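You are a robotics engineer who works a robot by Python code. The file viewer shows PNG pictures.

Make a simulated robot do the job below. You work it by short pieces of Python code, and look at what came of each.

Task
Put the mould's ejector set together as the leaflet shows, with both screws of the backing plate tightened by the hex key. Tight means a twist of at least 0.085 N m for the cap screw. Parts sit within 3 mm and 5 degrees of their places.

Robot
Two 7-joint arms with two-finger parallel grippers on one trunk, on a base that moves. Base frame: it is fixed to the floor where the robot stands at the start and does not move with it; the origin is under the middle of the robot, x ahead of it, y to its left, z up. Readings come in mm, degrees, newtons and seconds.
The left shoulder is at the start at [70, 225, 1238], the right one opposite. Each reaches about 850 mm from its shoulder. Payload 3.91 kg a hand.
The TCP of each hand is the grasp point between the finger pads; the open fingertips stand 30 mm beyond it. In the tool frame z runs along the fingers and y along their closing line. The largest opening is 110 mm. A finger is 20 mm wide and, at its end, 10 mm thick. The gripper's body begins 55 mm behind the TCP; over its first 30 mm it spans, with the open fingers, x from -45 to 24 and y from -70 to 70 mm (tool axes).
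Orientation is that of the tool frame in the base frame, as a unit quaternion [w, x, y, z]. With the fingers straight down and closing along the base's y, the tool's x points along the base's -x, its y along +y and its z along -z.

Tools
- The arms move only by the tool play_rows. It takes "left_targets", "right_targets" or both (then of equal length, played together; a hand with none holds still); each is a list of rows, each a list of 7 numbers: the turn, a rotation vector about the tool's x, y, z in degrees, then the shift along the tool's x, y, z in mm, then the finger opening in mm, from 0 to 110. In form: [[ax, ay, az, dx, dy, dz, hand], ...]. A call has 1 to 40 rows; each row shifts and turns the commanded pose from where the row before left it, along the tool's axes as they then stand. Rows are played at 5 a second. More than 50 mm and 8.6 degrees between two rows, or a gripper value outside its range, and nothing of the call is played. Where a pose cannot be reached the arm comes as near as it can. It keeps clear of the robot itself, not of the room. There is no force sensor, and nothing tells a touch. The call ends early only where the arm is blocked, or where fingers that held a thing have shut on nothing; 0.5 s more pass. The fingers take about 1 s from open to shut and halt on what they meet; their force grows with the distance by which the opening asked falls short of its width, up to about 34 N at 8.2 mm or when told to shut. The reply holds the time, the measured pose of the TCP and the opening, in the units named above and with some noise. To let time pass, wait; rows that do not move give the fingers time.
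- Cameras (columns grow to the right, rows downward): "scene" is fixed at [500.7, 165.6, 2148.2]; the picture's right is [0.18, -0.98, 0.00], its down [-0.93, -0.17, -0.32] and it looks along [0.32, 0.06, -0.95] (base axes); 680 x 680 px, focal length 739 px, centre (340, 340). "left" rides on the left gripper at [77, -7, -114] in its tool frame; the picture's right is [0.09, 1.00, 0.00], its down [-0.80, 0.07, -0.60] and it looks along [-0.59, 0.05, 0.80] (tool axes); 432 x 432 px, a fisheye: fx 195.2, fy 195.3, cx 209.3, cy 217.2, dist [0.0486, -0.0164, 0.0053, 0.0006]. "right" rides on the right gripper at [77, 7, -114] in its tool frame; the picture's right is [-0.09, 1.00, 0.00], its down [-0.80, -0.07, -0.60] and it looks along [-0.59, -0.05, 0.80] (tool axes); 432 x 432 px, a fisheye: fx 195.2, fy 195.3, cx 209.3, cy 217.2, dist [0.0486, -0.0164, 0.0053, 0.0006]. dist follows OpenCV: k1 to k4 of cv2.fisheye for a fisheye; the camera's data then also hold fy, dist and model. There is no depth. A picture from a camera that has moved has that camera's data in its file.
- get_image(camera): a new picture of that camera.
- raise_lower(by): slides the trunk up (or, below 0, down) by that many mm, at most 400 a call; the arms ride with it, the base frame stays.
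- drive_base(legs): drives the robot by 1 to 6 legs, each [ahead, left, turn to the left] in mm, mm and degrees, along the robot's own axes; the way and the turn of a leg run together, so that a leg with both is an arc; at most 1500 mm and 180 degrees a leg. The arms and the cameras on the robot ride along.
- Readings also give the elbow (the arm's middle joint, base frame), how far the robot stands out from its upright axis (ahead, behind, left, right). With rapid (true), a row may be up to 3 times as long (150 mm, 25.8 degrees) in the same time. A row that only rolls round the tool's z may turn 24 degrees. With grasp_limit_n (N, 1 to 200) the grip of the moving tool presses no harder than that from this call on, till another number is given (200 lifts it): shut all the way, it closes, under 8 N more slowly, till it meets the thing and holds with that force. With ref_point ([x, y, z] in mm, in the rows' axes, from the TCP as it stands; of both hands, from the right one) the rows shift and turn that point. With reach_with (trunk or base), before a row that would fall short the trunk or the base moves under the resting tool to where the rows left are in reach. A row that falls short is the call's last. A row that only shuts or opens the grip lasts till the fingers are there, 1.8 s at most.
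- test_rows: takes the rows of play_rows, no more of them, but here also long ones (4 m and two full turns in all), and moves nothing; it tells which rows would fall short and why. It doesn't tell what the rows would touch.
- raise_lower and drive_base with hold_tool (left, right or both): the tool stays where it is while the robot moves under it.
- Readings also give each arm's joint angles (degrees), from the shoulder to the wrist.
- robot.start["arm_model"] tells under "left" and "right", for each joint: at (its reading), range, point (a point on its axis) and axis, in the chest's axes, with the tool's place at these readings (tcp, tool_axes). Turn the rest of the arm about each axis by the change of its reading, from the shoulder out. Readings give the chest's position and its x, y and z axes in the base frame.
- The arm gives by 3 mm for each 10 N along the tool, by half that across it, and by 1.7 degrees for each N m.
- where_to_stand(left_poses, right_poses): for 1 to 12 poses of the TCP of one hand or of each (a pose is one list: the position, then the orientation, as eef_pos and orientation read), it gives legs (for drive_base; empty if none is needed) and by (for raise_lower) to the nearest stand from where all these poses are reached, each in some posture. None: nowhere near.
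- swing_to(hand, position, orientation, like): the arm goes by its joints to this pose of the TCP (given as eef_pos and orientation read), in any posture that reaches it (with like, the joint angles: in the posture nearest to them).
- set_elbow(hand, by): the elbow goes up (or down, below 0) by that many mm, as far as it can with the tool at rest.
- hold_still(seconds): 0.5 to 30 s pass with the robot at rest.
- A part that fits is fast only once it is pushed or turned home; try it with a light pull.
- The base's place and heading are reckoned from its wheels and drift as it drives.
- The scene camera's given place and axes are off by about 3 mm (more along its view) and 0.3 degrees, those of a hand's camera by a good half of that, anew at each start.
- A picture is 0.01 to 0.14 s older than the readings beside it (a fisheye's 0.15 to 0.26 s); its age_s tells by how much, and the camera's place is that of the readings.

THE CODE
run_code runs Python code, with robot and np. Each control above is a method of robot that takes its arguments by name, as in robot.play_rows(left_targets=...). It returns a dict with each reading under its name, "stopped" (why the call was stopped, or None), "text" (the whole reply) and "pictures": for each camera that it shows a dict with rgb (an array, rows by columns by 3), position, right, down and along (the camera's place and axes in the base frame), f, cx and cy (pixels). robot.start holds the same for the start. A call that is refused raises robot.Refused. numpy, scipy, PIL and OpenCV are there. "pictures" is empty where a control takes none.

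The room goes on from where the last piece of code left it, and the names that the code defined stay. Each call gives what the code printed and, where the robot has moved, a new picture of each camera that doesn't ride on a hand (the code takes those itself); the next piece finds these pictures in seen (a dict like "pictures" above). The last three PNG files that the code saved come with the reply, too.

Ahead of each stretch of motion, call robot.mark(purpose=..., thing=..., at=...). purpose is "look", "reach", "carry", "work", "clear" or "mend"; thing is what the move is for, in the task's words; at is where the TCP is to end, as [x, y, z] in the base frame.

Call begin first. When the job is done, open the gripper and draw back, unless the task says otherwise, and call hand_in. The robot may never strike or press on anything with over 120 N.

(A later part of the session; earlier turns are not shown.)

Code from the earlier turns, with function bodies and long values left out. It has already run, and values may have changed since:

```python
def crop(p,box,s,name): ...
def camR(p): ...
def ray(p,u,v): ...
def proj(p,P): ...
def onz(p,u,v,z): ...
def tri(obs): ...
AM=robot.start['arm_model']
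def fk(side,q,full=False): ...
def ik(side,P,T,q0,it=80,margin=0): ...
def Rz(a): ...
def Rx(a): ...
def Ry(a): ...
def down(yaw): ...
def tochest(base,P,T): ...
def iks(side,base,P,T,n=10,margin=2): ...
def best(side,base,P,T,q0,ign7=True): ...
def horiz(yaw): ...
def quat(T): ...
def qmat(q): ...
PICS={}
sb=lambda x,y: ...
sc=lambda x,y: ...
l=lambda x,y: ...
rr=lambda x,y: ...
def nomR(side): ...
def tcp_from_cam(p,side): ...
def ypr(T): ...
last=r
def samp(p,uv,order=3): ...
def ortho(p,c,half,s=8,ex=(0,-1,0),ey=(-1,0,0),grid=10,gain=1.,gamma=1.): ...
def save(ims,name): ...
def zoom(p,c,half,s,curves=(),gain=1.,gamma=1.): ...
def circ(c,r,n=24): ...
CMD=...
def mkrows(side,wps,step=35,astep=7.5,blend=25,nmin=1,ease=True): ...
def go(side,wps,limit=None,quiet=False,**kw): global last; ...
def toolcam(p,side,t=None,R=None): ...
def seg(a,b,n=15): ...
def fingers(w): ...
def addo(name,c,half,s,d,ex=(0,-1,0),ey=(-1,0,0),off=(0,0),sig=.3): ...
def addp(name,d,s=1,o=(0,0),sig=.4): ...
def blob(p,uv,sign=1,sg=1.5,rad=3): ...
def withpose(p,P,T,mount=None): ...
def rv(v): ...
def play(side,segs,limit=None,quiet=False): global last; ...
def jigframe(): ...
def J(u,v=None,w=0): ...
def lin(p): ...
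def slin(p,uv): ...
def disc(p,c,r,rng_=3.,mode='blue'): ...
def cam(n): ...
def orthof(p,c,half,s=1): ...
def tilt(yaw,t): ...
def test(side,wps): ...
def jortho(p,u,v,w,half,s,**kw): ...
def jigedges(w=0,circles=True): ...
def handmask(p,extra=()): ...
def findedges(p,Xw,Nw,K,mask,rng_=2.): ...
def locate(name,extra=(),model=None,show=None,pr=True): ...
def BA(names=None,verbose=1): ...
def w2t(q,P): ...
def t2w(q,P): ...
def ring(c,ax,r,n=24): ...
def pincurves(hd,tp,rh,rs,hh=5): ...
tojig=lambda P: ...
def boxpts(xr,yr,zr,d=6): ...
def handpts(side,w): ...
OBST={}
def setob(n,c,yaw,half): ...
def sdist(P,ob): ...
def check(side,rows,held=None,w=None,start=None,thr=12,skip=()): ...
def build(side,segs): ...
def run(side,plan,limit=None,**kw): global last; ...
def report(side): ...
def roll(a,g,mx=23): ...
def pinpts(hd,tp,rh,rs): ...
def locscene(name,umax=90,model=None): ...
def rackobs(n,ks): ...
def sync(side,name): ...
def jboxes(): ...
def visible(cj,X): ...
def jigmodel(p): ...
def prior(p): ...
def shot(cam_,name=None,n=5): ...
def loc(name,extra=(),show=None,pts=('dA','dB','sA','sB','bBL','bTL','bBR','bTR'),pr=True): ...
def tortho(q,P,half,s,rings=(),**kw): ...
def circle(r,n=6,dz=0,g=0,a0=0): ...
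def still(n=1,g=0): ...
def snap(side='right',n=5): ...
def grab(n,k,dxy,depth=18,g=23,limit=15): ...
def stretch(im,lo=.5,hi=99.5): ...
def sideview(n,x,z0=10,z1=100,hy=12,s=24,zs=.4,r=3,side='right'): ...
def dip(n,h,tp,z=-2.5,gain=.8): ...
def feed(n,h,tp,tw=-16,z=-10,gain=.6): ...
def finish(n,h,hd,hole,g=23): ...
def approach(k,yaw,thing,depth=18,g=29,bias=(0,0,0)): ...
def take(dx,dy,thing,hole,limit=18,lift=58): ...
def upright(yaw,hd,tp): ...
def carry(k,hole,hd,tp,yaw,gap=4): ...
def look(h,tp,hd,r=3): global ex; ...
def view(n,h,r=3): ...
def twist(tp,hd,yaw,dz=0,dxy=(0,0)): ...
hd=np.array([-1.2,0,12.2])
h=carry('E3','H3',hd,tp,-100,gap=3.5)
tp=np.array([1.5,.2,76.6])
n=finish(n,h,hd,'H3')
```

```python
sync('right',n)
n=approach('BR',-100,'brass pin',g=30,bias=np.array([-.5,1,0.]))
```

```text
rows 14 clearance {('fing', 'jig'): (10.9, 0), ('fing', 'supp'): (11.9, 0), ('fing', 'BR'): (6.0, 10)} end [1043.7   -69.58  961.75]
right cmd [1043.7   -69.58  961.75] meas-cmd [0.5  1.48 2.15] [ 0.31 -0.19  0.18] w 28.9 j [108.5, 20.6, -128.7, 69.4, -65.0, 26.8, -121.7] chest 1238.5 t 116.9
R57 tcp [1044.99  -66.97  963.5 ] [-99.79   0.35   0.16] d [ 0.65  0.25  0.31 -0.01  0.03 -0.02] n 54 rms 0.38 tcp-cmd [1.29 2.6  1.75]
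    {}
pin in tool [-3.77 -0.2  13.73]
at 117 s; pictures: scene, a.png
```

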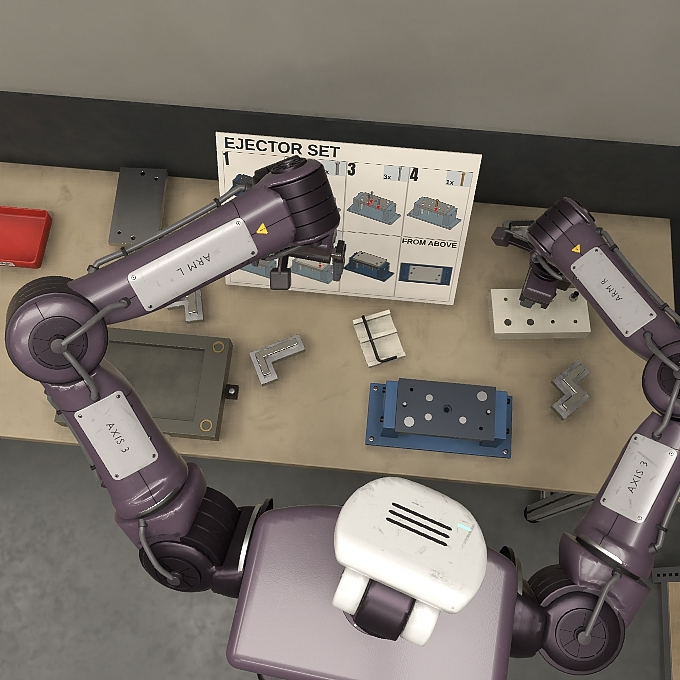

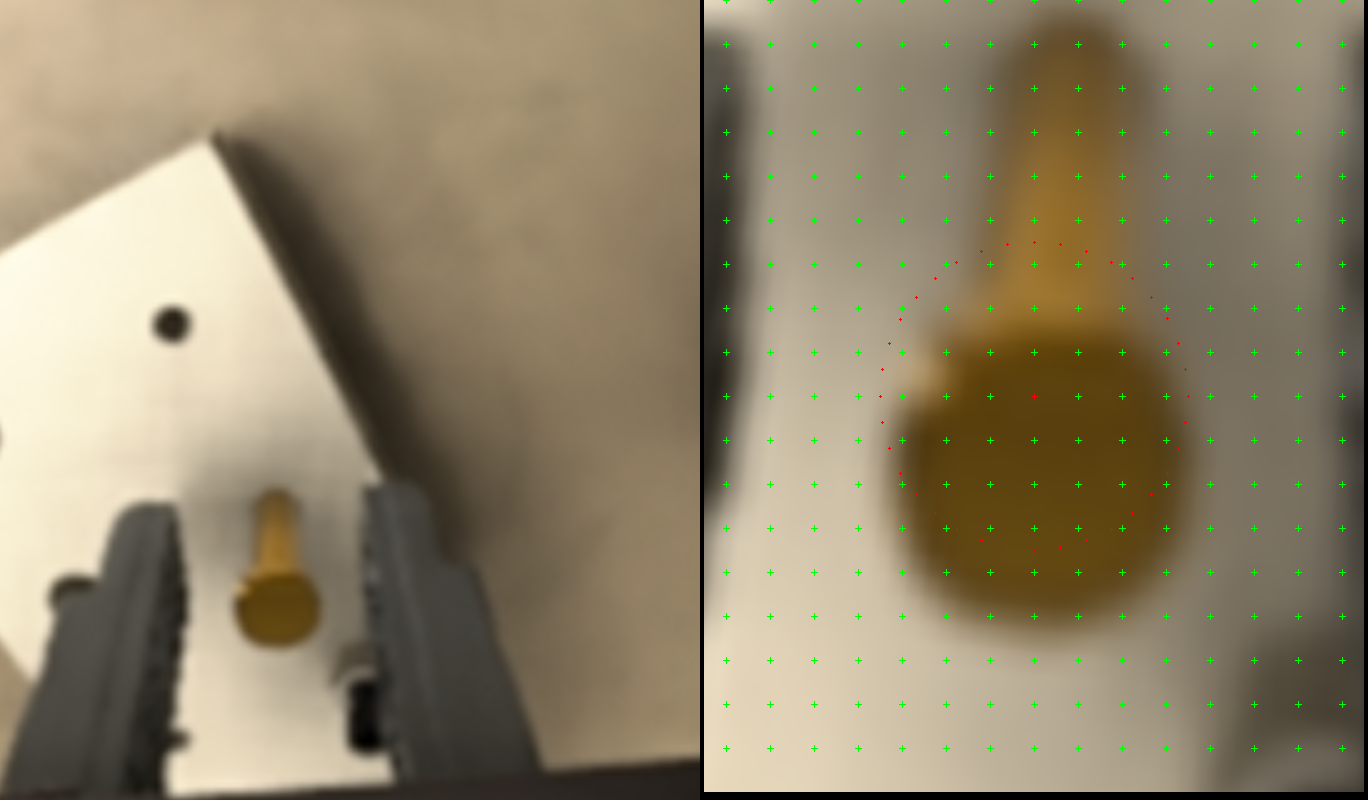

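```python
n1,n=take(-3,0.2,'brass pin','C')
save([tortho(cam(n1),t2w(cam(n1),[0,0,13.5]),(12,18),20,(7,),grid=2),sideview(n,0,hy=9,r=4),zoom(cam(n),(209,170),(25,40),9)],'a.png'); print(cam(n1)['tcp'],cam(n)['tcp']); loc(n1); loc(n)
```

```text
right cmd [1043.38  -72.57  961.75] meas-cmd [0.42 2.07 1.25] [0.09 0.07 0.02] w 12.7 j [108.5, 20.7, -129.0, 69.0, -65.2, 27.3, -122.3] chest 1238.5 t 119.1
right cmd [1043.38  -72.57 1019.75] meas-cmd [-0.68  1.47 -0.35] [0.25 0.06 0.02] w 12.7 j [114.7, 20.9, -128.1, 70.0, -70.4, 31.2, -123.9] chest 1238.5 t 120.5
[1044.45  -69.67  963.03] [1043.55  -70.55 1020.2 ]
R58 tcp [1046.69  -70.6   963.64] [-99.74   0.16  -0.16] d [ 2.25 -0.92  0.61 -0.    0.05  0.11] n 46 rms 0.39 tcp-cmd [3.32 1.97 1.9 ]
    {}
R59 tcp [1043.95  -70.43 1020.01] [-99.83   0.35   0.02] d [ 0.4   0.11 -0.19  0.06 -0.11  0.03] n 105 rms 0.26 tcp-cmd [0.57 2.13 0.27]
    {}
at 121 s; pictures: scene, a.png
```

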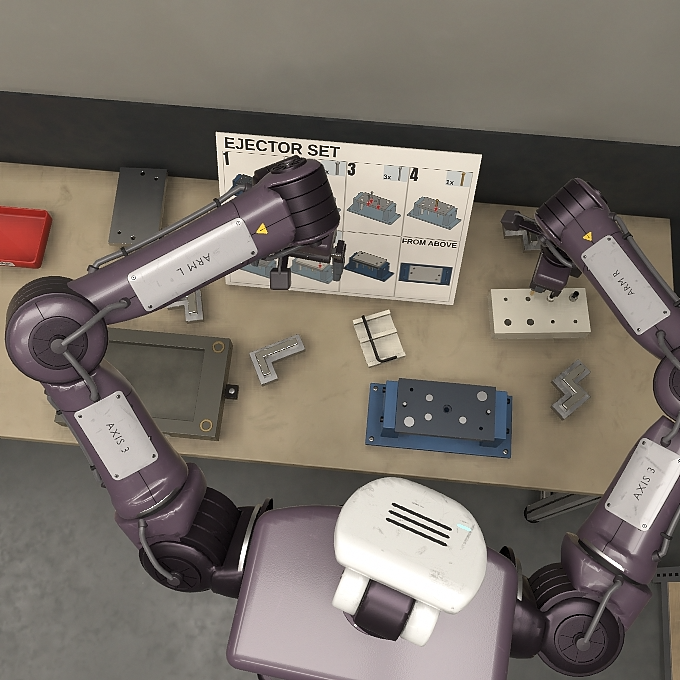

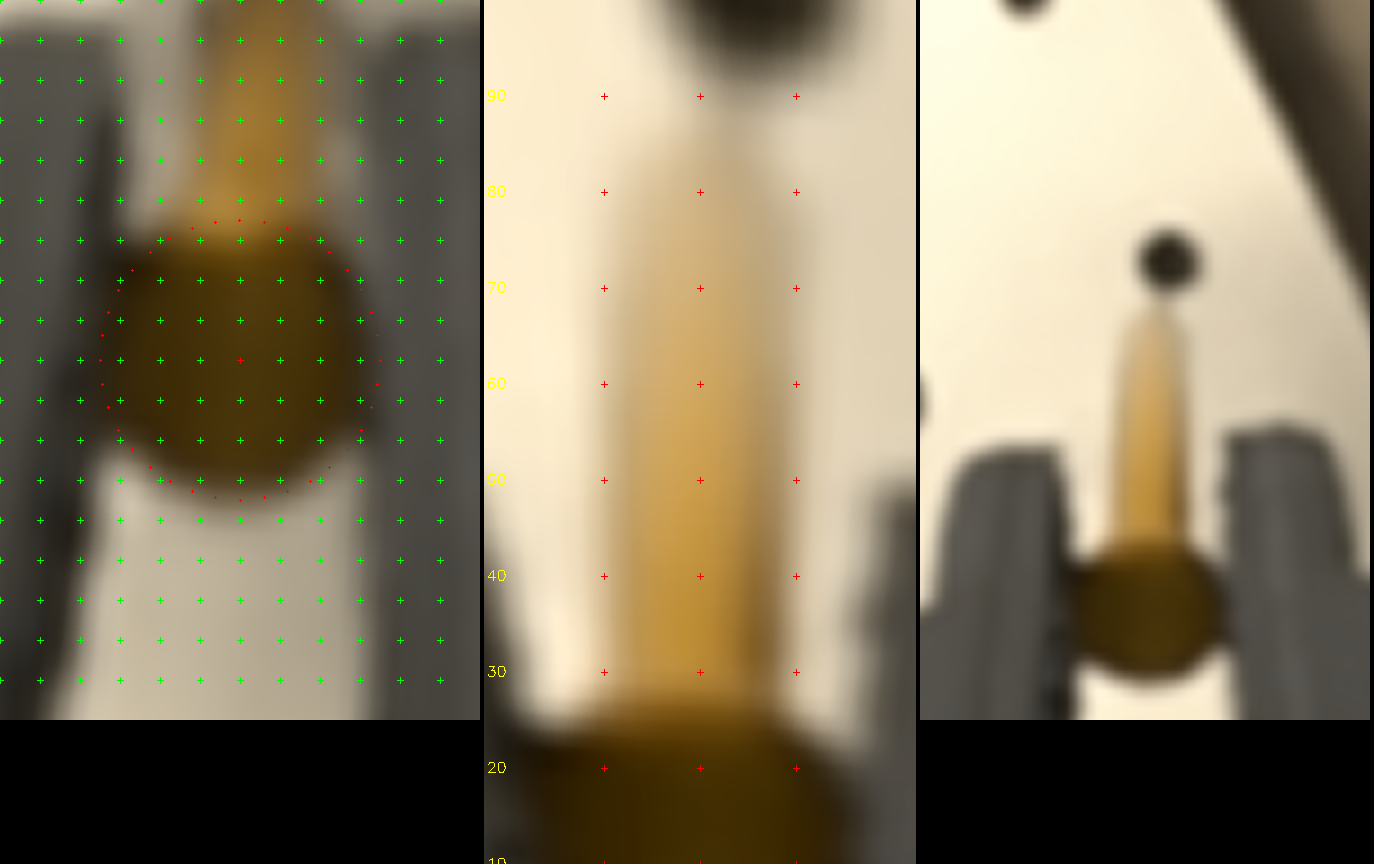

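```python
tp=np.array([-.2,0,77.5]); hd=np.array([-.3,0,13.3]); sync('right',n)
h=carry('BR','C',hd,tp,-100,gap=3.5)
n=look(h,tp,hd,4); import shutil; shutil.copy('a.png','b.png')
n,d=dip(n,h,tp,z=-2.8,gain=.7); view(n,h,4)
```

```text
rows 14 clearance {('held', 'jig'): (4.4, 13), ('held', 'supp'): (5.4, 13)} end [ 802.82   49.9  1050.55]
right cmd [ 802.82   49.9  1050.55] meas-cmd [-1.22  0.1   1.95] [ 0.09 -0.02  0.18] w 12.7 j [127.9, 27.8, -112.0, 126.1, -67.7, 24.5, -74.0] chest 1239.1 t 123.6
R60 tcp [ 802.17   49.62 1053.23] [-99.93   0.49   0.02] d [-0.51 -0.81  0.06  0.43 -0.05 -0.17] n 144 rms 0.32 tcp-cmd [-0.65 -0.27  2.68]
    {'dA': [-0.2, 0.5], 'sA': [-0.2, 0.3]}
tip-hole [-0.48  0.5   6.18] bore in tool [-0.7   0.56 88.68]
right cmd [ 803.16   49.55 1041.57] meas-cmd [-0.26 -2.65 -0.57] [ 0.09 -0.02  0.18] w 12.7 j [126.8, 27.7, -112.9, 126.1, -67.2, 22.9, -74.2] chest 1239.1 t 124.5
R61 tcp [ 803.17   48.21 1044.25] [-99.92   0.54  -0.  ] d [ 0.27  0.06  2.16  0.46 -0.07 -0.17] n 145 rms 0.35 tcp-cmd [ 0.02 -1.34  2.68]
    {'dA': [-0.1, 0.2], 'sA': [-0.4, 0.2]}
tip-hole [ 0.5  -0.84 -2.79]
at 125 s; pictures: scene, b.png, a.png
```

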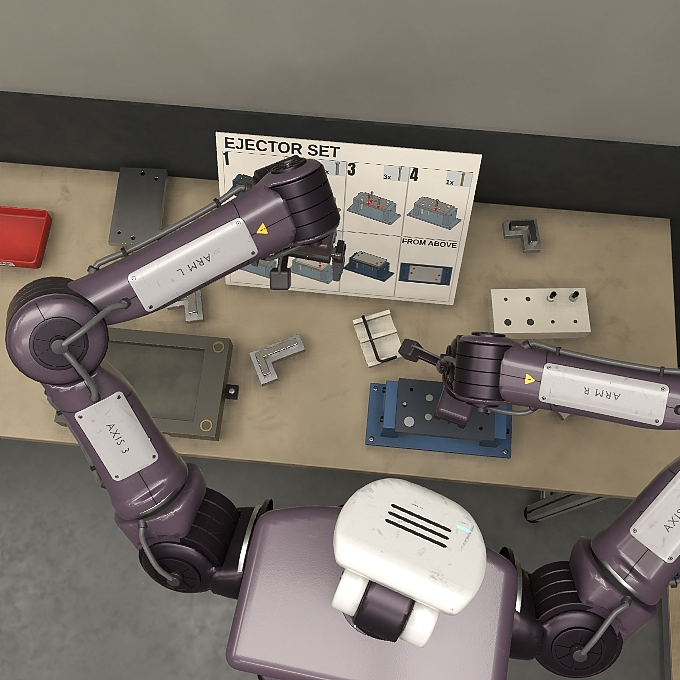

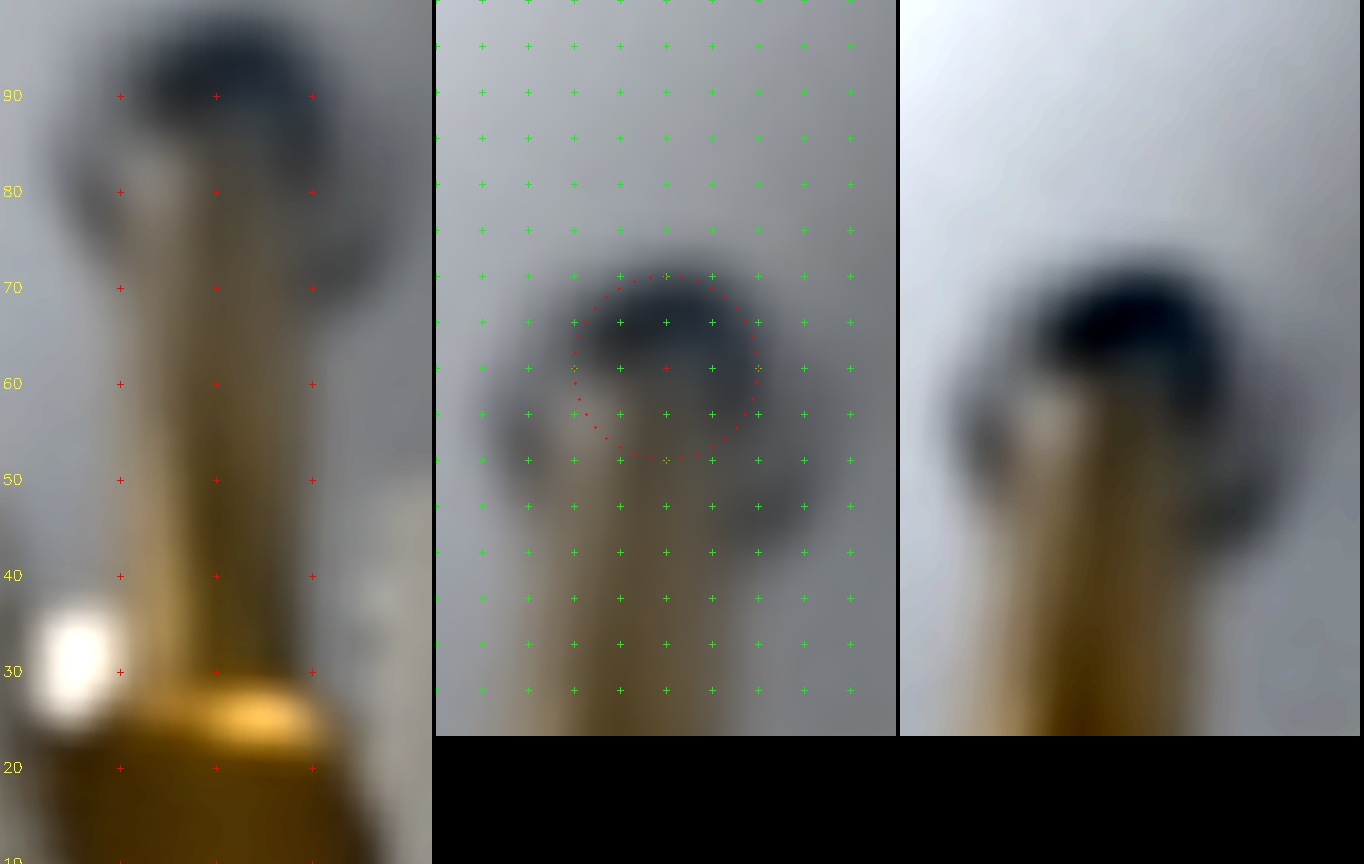

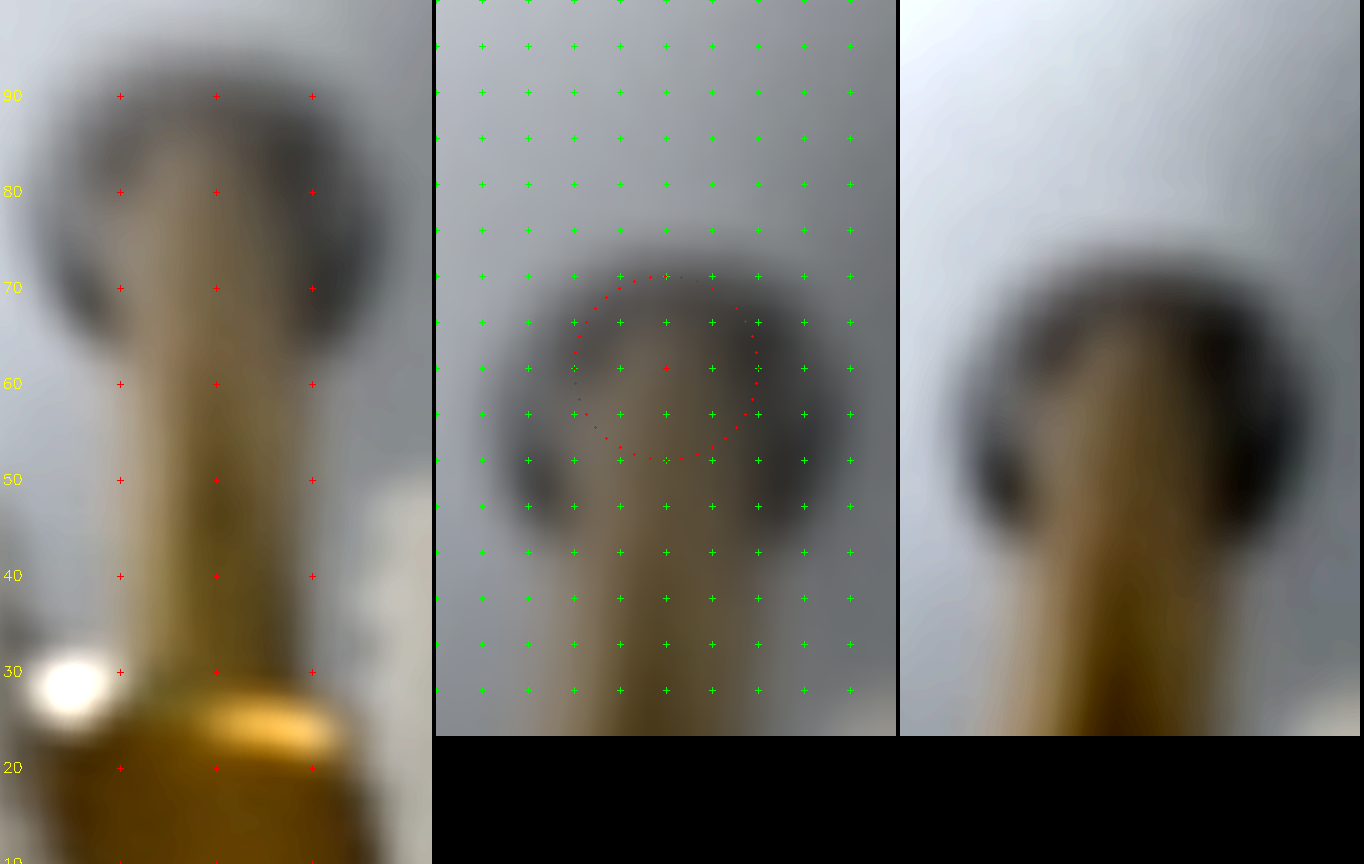

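```python
n,d=feed(n,h,tp,tw=0,z=-9.5,gain=.55); view(n,h,4); shutil.copy('a.png','b.png')
if d[2]<-8.7: n=finish(n,h,hd,'C',g=25)
```

```text
right cmd [ 802.89   50.01 1034.86] meas-cmd [-1.69 -0.51 -0.66] [ 0.   -0.09  0.18] w 12.7 j [125.7, 27.1, -113.3, 126.1, -66.7, 21.6, -73.7] chest 1239.1 t 126.1
R62 tcp [ 802.21   49.24 1036.02] [-99.95   0.36   0.13] d [-0.31 -0.94  1.12  0.41 -0.03 -0.17] n 135 rms 0.33 tcp-cmd [-0.67 -0.77  1.16]
    {'dA': [-0.1, 0.4], 'sA': [-0.5, 0.2]}
tip-hole [ -0.33  -0.09 -11.03]
rows 8 clearance {('fing', 'jig'): (5.7, 7), ('fing', 'supp'): (6.7, 7)} end [ 803.45   50.57 1004.39]
right cmd [ 803.45   50.57 1004.39] meas-cmd [ 0.05 -0.87 -0.99] [0.18 0.06 0.18] w 25.0 j [122.4, 25.6, -116.8, 125.4, -63.9, 16.8, -73.9] chest 1242.0 t 128.2
R63 tcp [ 803.61   50.19 1005.17] [-99.89   0.29   0.14] d [-1.14 -0.17  1.03  0.16 -0.14 -0.14] n 142 rms 0.38 tcp-cmd [ 0.16 -0.38  0.78]
    {'dA': [-0.0, 0.3], 'sA': [-0.4, 0.2]}
at 128 s; pictures: scene, c.png, b.png, a.png
```

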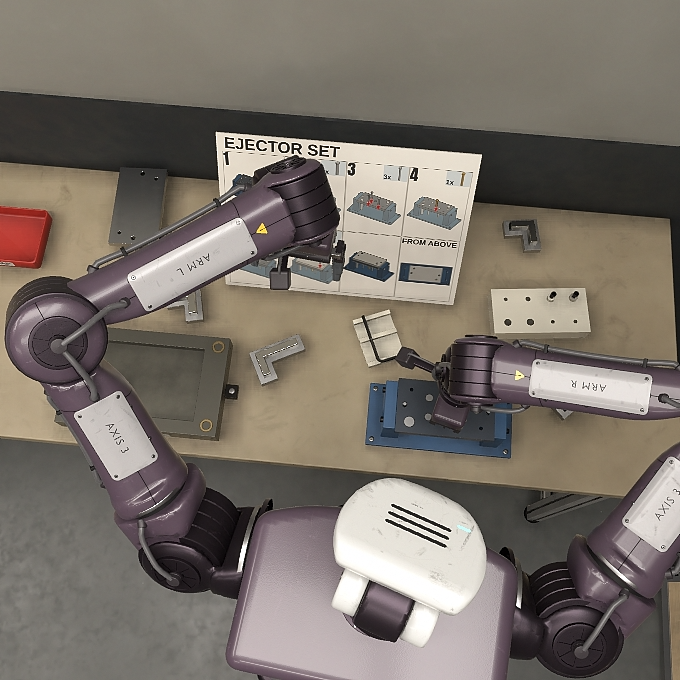

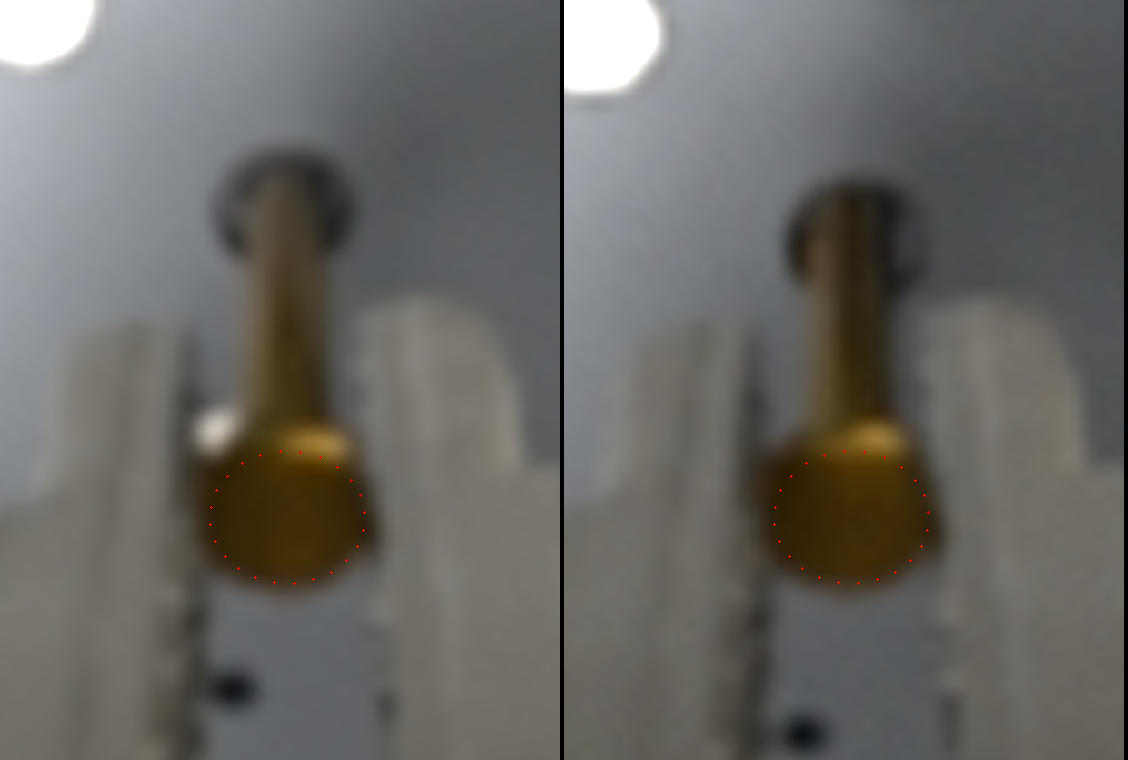

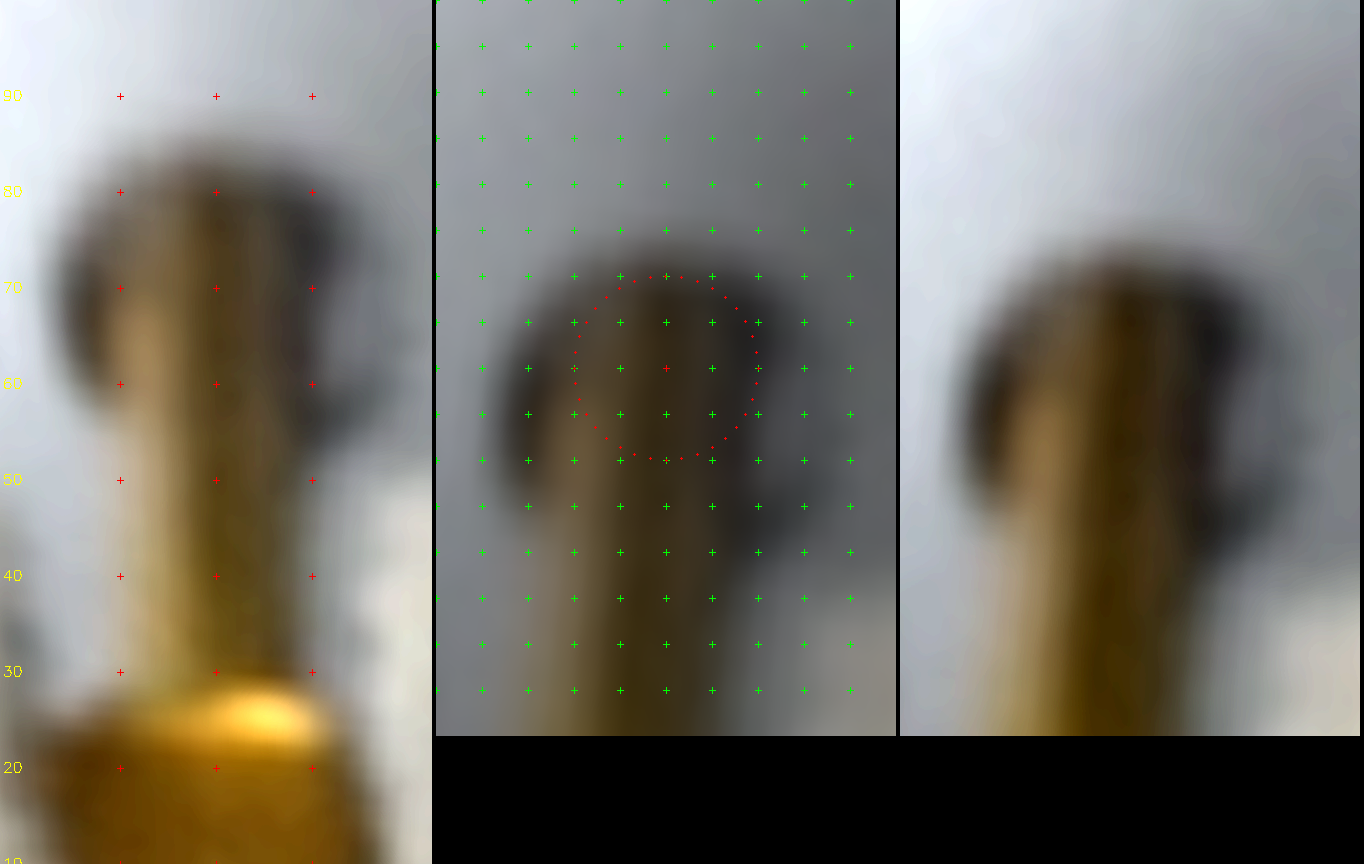

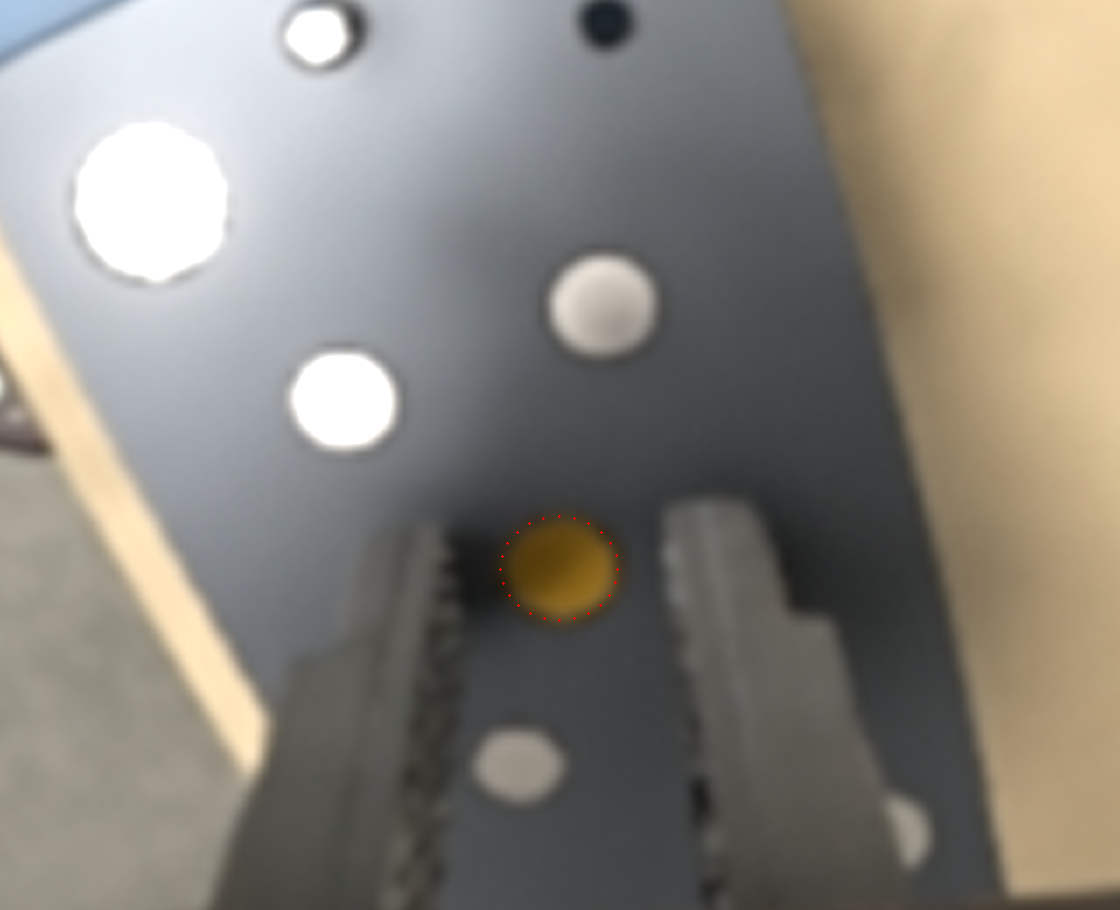

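```python
sync('right',n); P,T,g=CMD['right']
plan=build('right',[([(P+[4,-6,28],None,None),((900,-150,1080),down(-100),26)],dict(step=40,blend=20))]); check('right',plan[0])
robot.mark(purpose='clear',thing='brass pin',at=[900,-150,1080]); run('right',plan)
nl=snap('left',8); ql=loc(nl); S=shot('scene','S64',6); S0c=cam('S0')
save([ortho(S0c,(1102,668,912),(62,100),5.5),ortho(ql,(1102,668,912),(62,100),5.5)],'a.png')
save(zoom(ql,(332,210),(28,36),14),'b.png')
save(jortho(cam('S64'),0,0,0,(88,52),7,grid=0,gamma=.7),'c.png')
```

```text
rows 8 clearance {} end [ 900. -150. 1080.]
right cmd [ 900. -150. 1080.] meas-cmd [-1.9  0.6 -0.1] [-0.41 -0.05 -0.3 ] w 25.0 j [137.6, 49.2, -131.6, 109.5, -78.0, 25.9, -118.3] chest 1240.4 t 130.9
L64 tcp [ 921.7   313.09 1192.15] [-0.75  0.23  0.08] d [ 0.39  0.02  0.42 -0.    0.01 -0.01] n 194 rms 0.25 tcp-cmd [ 0.6  -0.71  1.95]
    {'dA': [0.2, 0.1], 'sA': [0.1, 0.0], 'bBL': [-0.1, 0.3], 'bTL': [0.2, 0.1]}
at 131 s; pictures: scene, a.png, b.png, c.png
```

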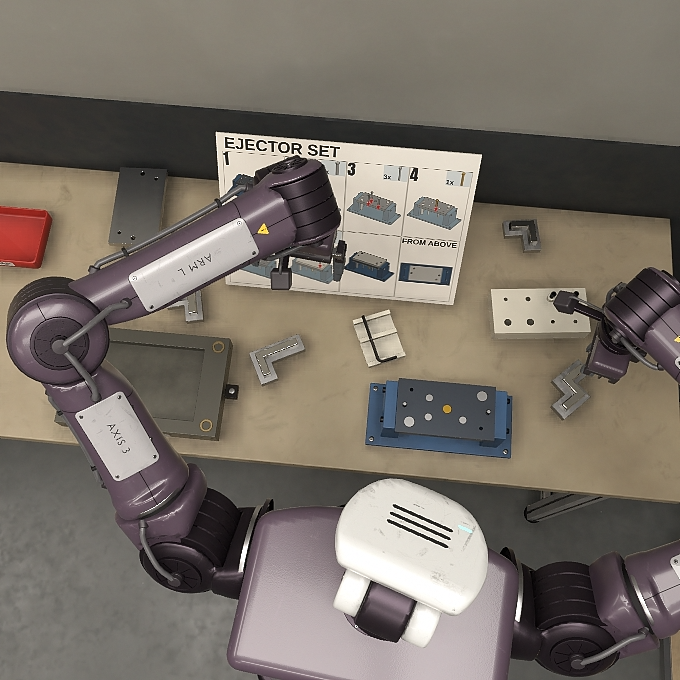

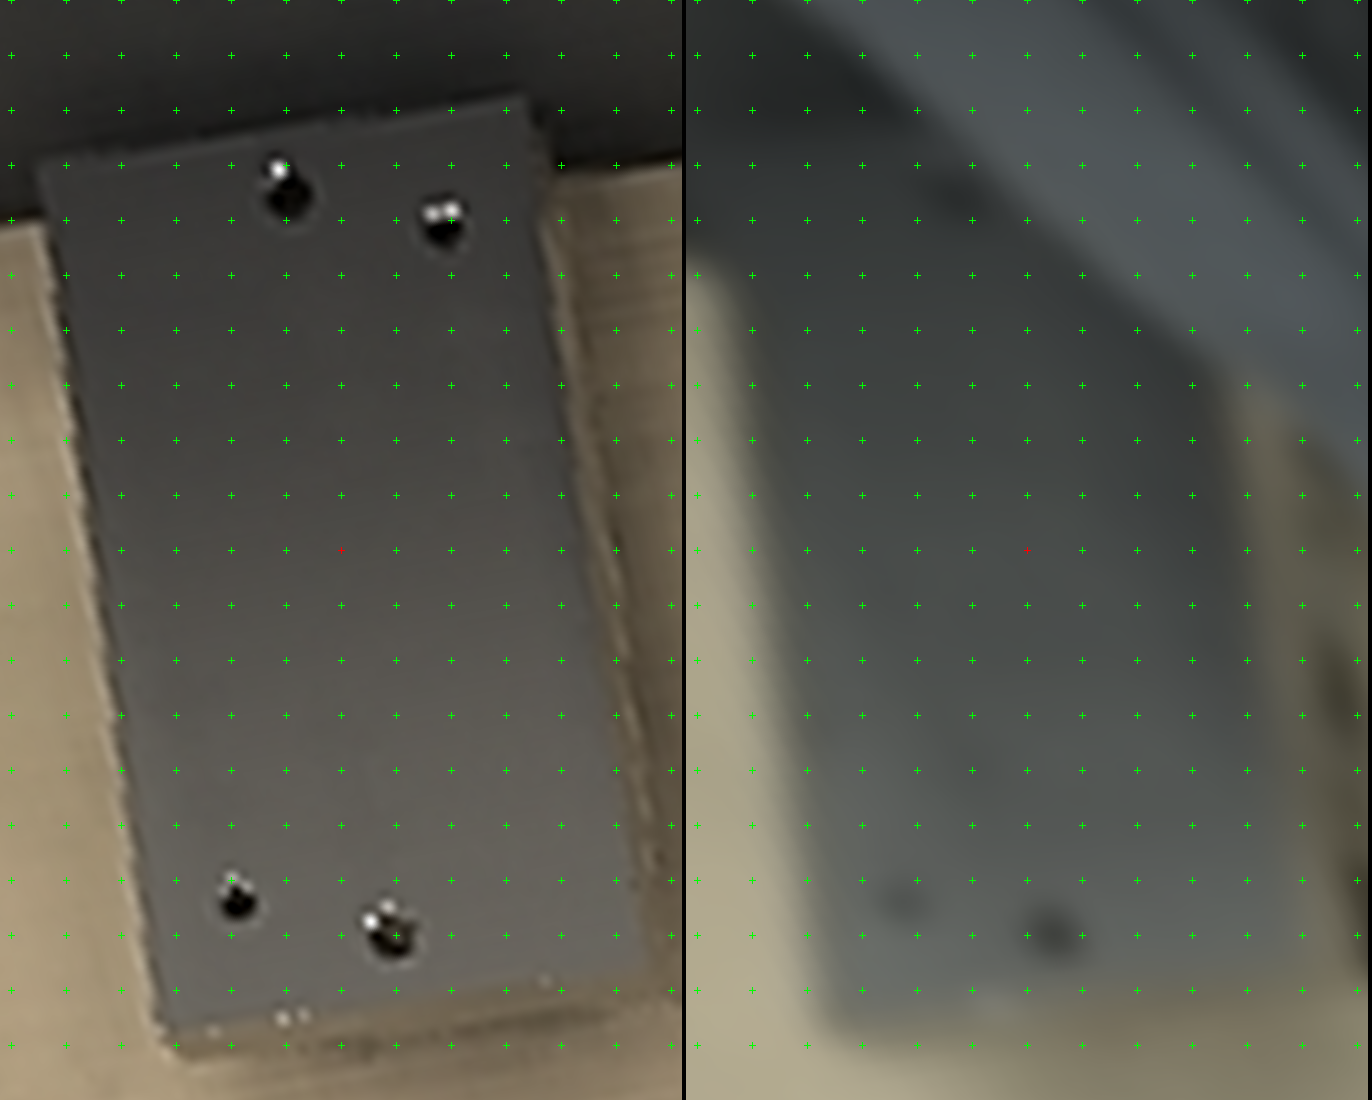

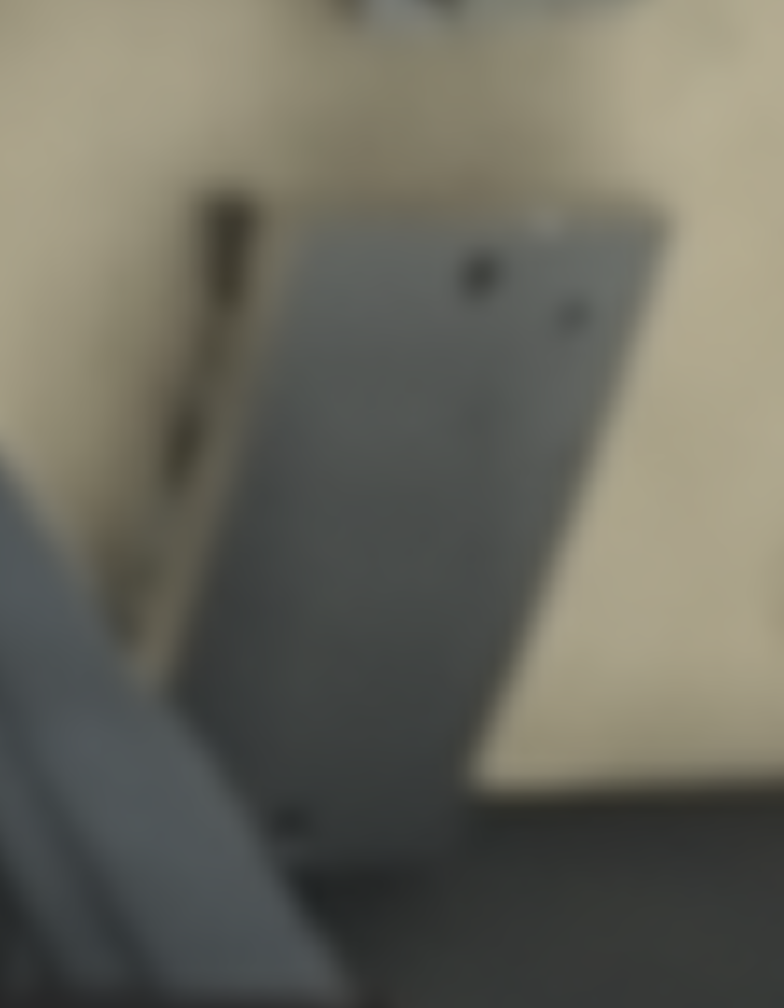

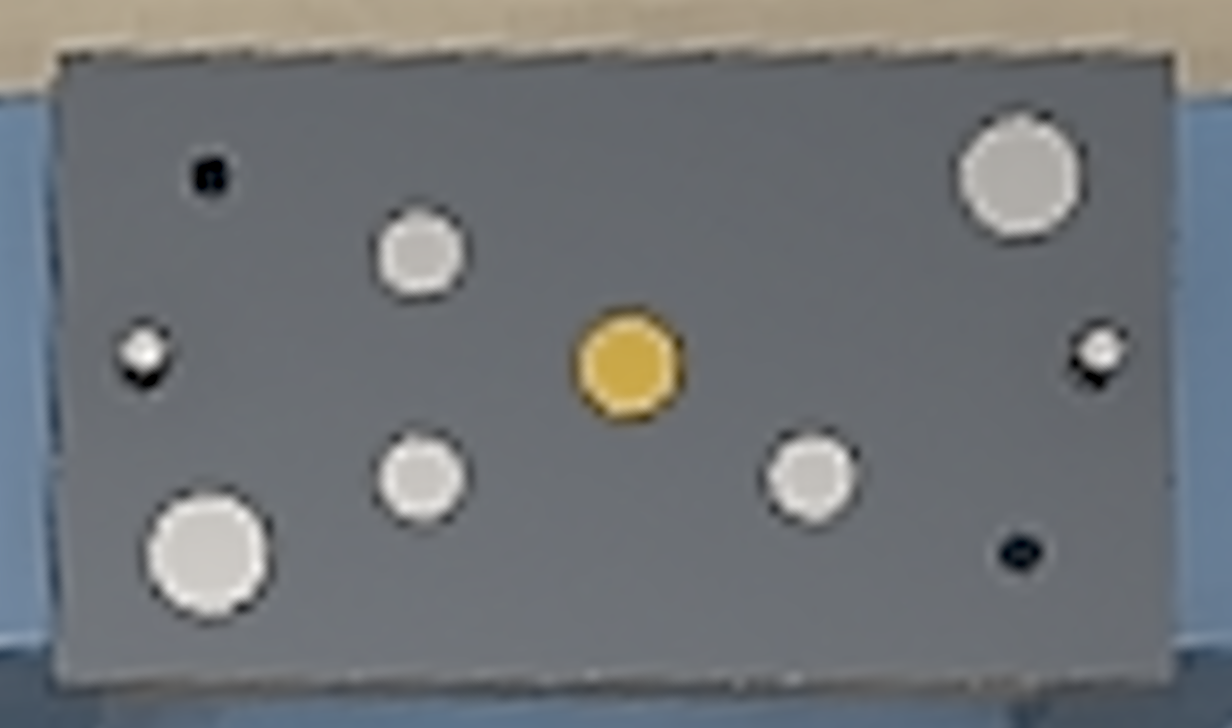

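```python
shot('scene','S6',6)
nL=snap('left',5)
print(nL, OBST.keys())
for k,v in OBST.items(): print(k,v[0],np.degrees(np.arctan2(v[1][1,0],v[1][0,0])).round(1),v[2])
print(AM['left']['range'],AM['right']['range'])
from PIL import Image
Image.fromarray(np.clip(PICS['S6']['rgb'],0,255).astype(np.uint8)).resize((1360,1360),Image.BICUBIC).save('scene.png')
Image.fromarray(np.clip(PICS[nL]['rgb'],0,255).astype(np.uint8)).resize((1080,1080),Image.BICUBIC).save('left.png')
print(last['text'])
```

```text
L65 dict_keys(['table', 'jig', 'supp', 'dA', 'dB', 'rack', 'S1', 'S2', 'Zins', 'keyrest', 'Lins', 'mould', 'ins2', 'leaf'])
table [1000.  200.  830.] 5.0 [320.  900.   50.3]
jig [802.71  51.4  924.7 ] -84.9 [80. 45. 44.]
supp [802.71  51.4  923.7 ] -84.9 [103.  39.  44.]
dA [796.65 119.13 972.7 ] 0.0 [3.6 3.6 4. ]
dB [808.78 -16.33 972.7 ] 0.0 [3.6 3.6 4. ]
rack [1026.  -94.  897.] -79.0 [85. 43. 17.]
S1 [1051.75 -109.29  920.89] -79.0 [ 5.  5. 15.]
S2 [1059.1  -148.54  920.89] -79.0 [ 5.  5. 15.]
Zins [ 897. -170.  893.] 0.0 [55. 35. 13.]
keyrest [937. 173. 889.] 28.0 [43. 33. 10.]
Lins [870. 345. 893.] 30.0 [35. 50. 13.]
mould [770. 570. 900.] 5.0 [ 95. 155.  25.]
ins2 [955. 590. 893.] 5.0 [45. 85. 13.]
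leaf [1087.  271. 1010.] 5.0 [  4. 215. 152.]
[[-66.0, 170.0], [-23.0, 147.0], [-147.0, 147.0], [2.0, 144.0], [-84.0, 84.0], [-115.0, 115.0], [-172.0, 172.0]] [[-66.0, 170.0], [-23.0, 147.0], [-147.0, 147.0], [2.0, 144.0], [-84.0, 84.0], [-115.0, 115.0], [-172.0, 172.0]]
clock: 130.9
left_eef_pos: [920.8, 311.8, 1190.7]
left_orientation: [-0.001, 0.006, 1.0, 0.001]
left_grip_width: 109.8
left_joint angles: [143.7, 31.7, -124.6, 97.6, -83.9, 42.8, 144.2]
left_elbow: [682.3, 493.6, 1442.7]
right_eef_pos: [898.1, -149.4, 1079.9]
right_orientation: [0.003, 0.768, 0.641, -0.002]
right_grip_width: 25.0
right_joint angles: [137.6, 49.2, -131.6, 109.5, -78.0, 25.9, -118.3]
right_elbow: [657.6, -317.3, 1383.1]
right joints allow a turn about the tool's z of: [290.0, -50.0]
trunk travel left (down, up): [-735.0, 205.0]
robot x, y, heading: [443.5, 127.2, -0.4]
stands out: [529.0, 265.0, 447.0, 523.0]
chest position: [445.7, 126.7, 1240.4]
chest axes: [[0.9999, -0.0105, -0.0039], [0.0105, 0.9999, 0.0005], [0.0039, -0.0005, 1.0]]
at 131 s; pictures: scene.png, left.png
```

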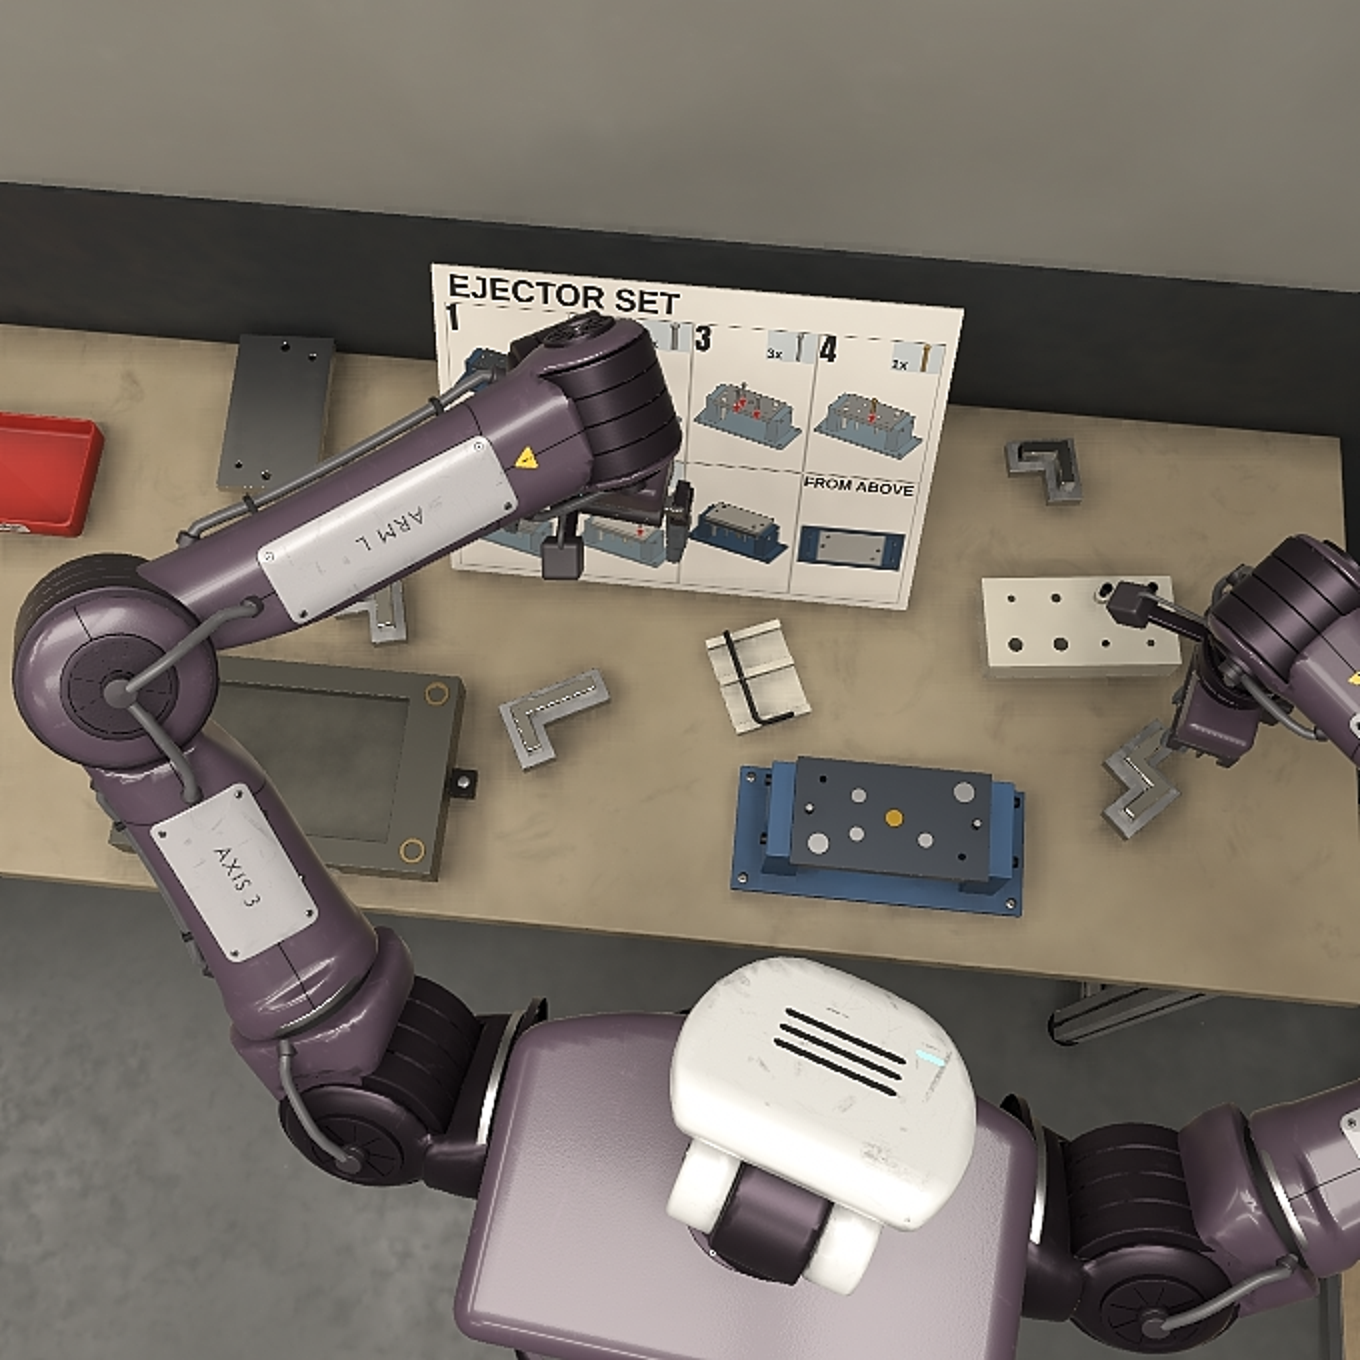

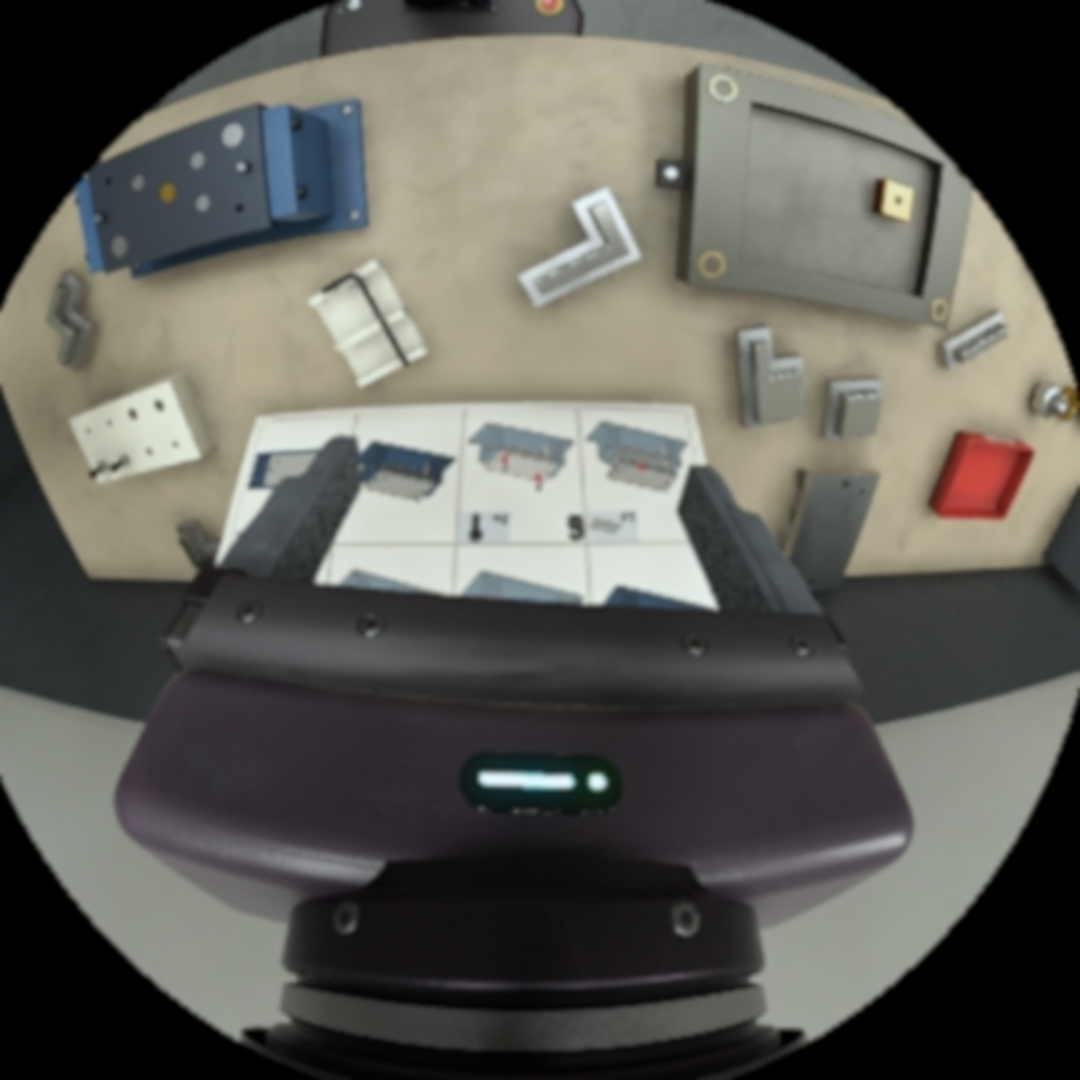

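```python
S0c=cam('S0'); S6=cam('S6')
save(zoom(S0c,(342,262),(125,48),6),'a.png')
a=np.radians(8); ex=np.array([np.sin(a),-np.cos(a),0]); ey=np.array([-np.cos(a),-np.sin(a),0])
save([ortho(S0c,(1096,665,920),(70,110),5,ex=ex,ey=ey,gamma=.7),ortho(S6,(1096,665,920),(70,110),5,ex=ex,ey=ey,gamma=.7,grid=0)],'b.png')
q=loc(nL,show='c.png')
save([ortho(q,(1096,665,920),(70,110),5,ex=ex,ey=ey,gamma=.7),zoom(q,(325,205),(40,55),10,gamma=.7)],'c.png')
```

```text
L65 tcp [ 921.7   313.05 1192.11] [-0.75  0.23  0.08] d [ 0.39 -0.03  0.37 -0.    0.01 -0.02] n 195 rms 0.26 tcp-cmd [ 0.6  -0.75  1.91]
    {'dA': [0.2, 0.1], 'sA': [0.1, 0.0], 'bBL': [-0.1, 0.3], 'bTL': [0.2, 0.1]}
at 131 s; pictures: a.png, b.png, c.png
```

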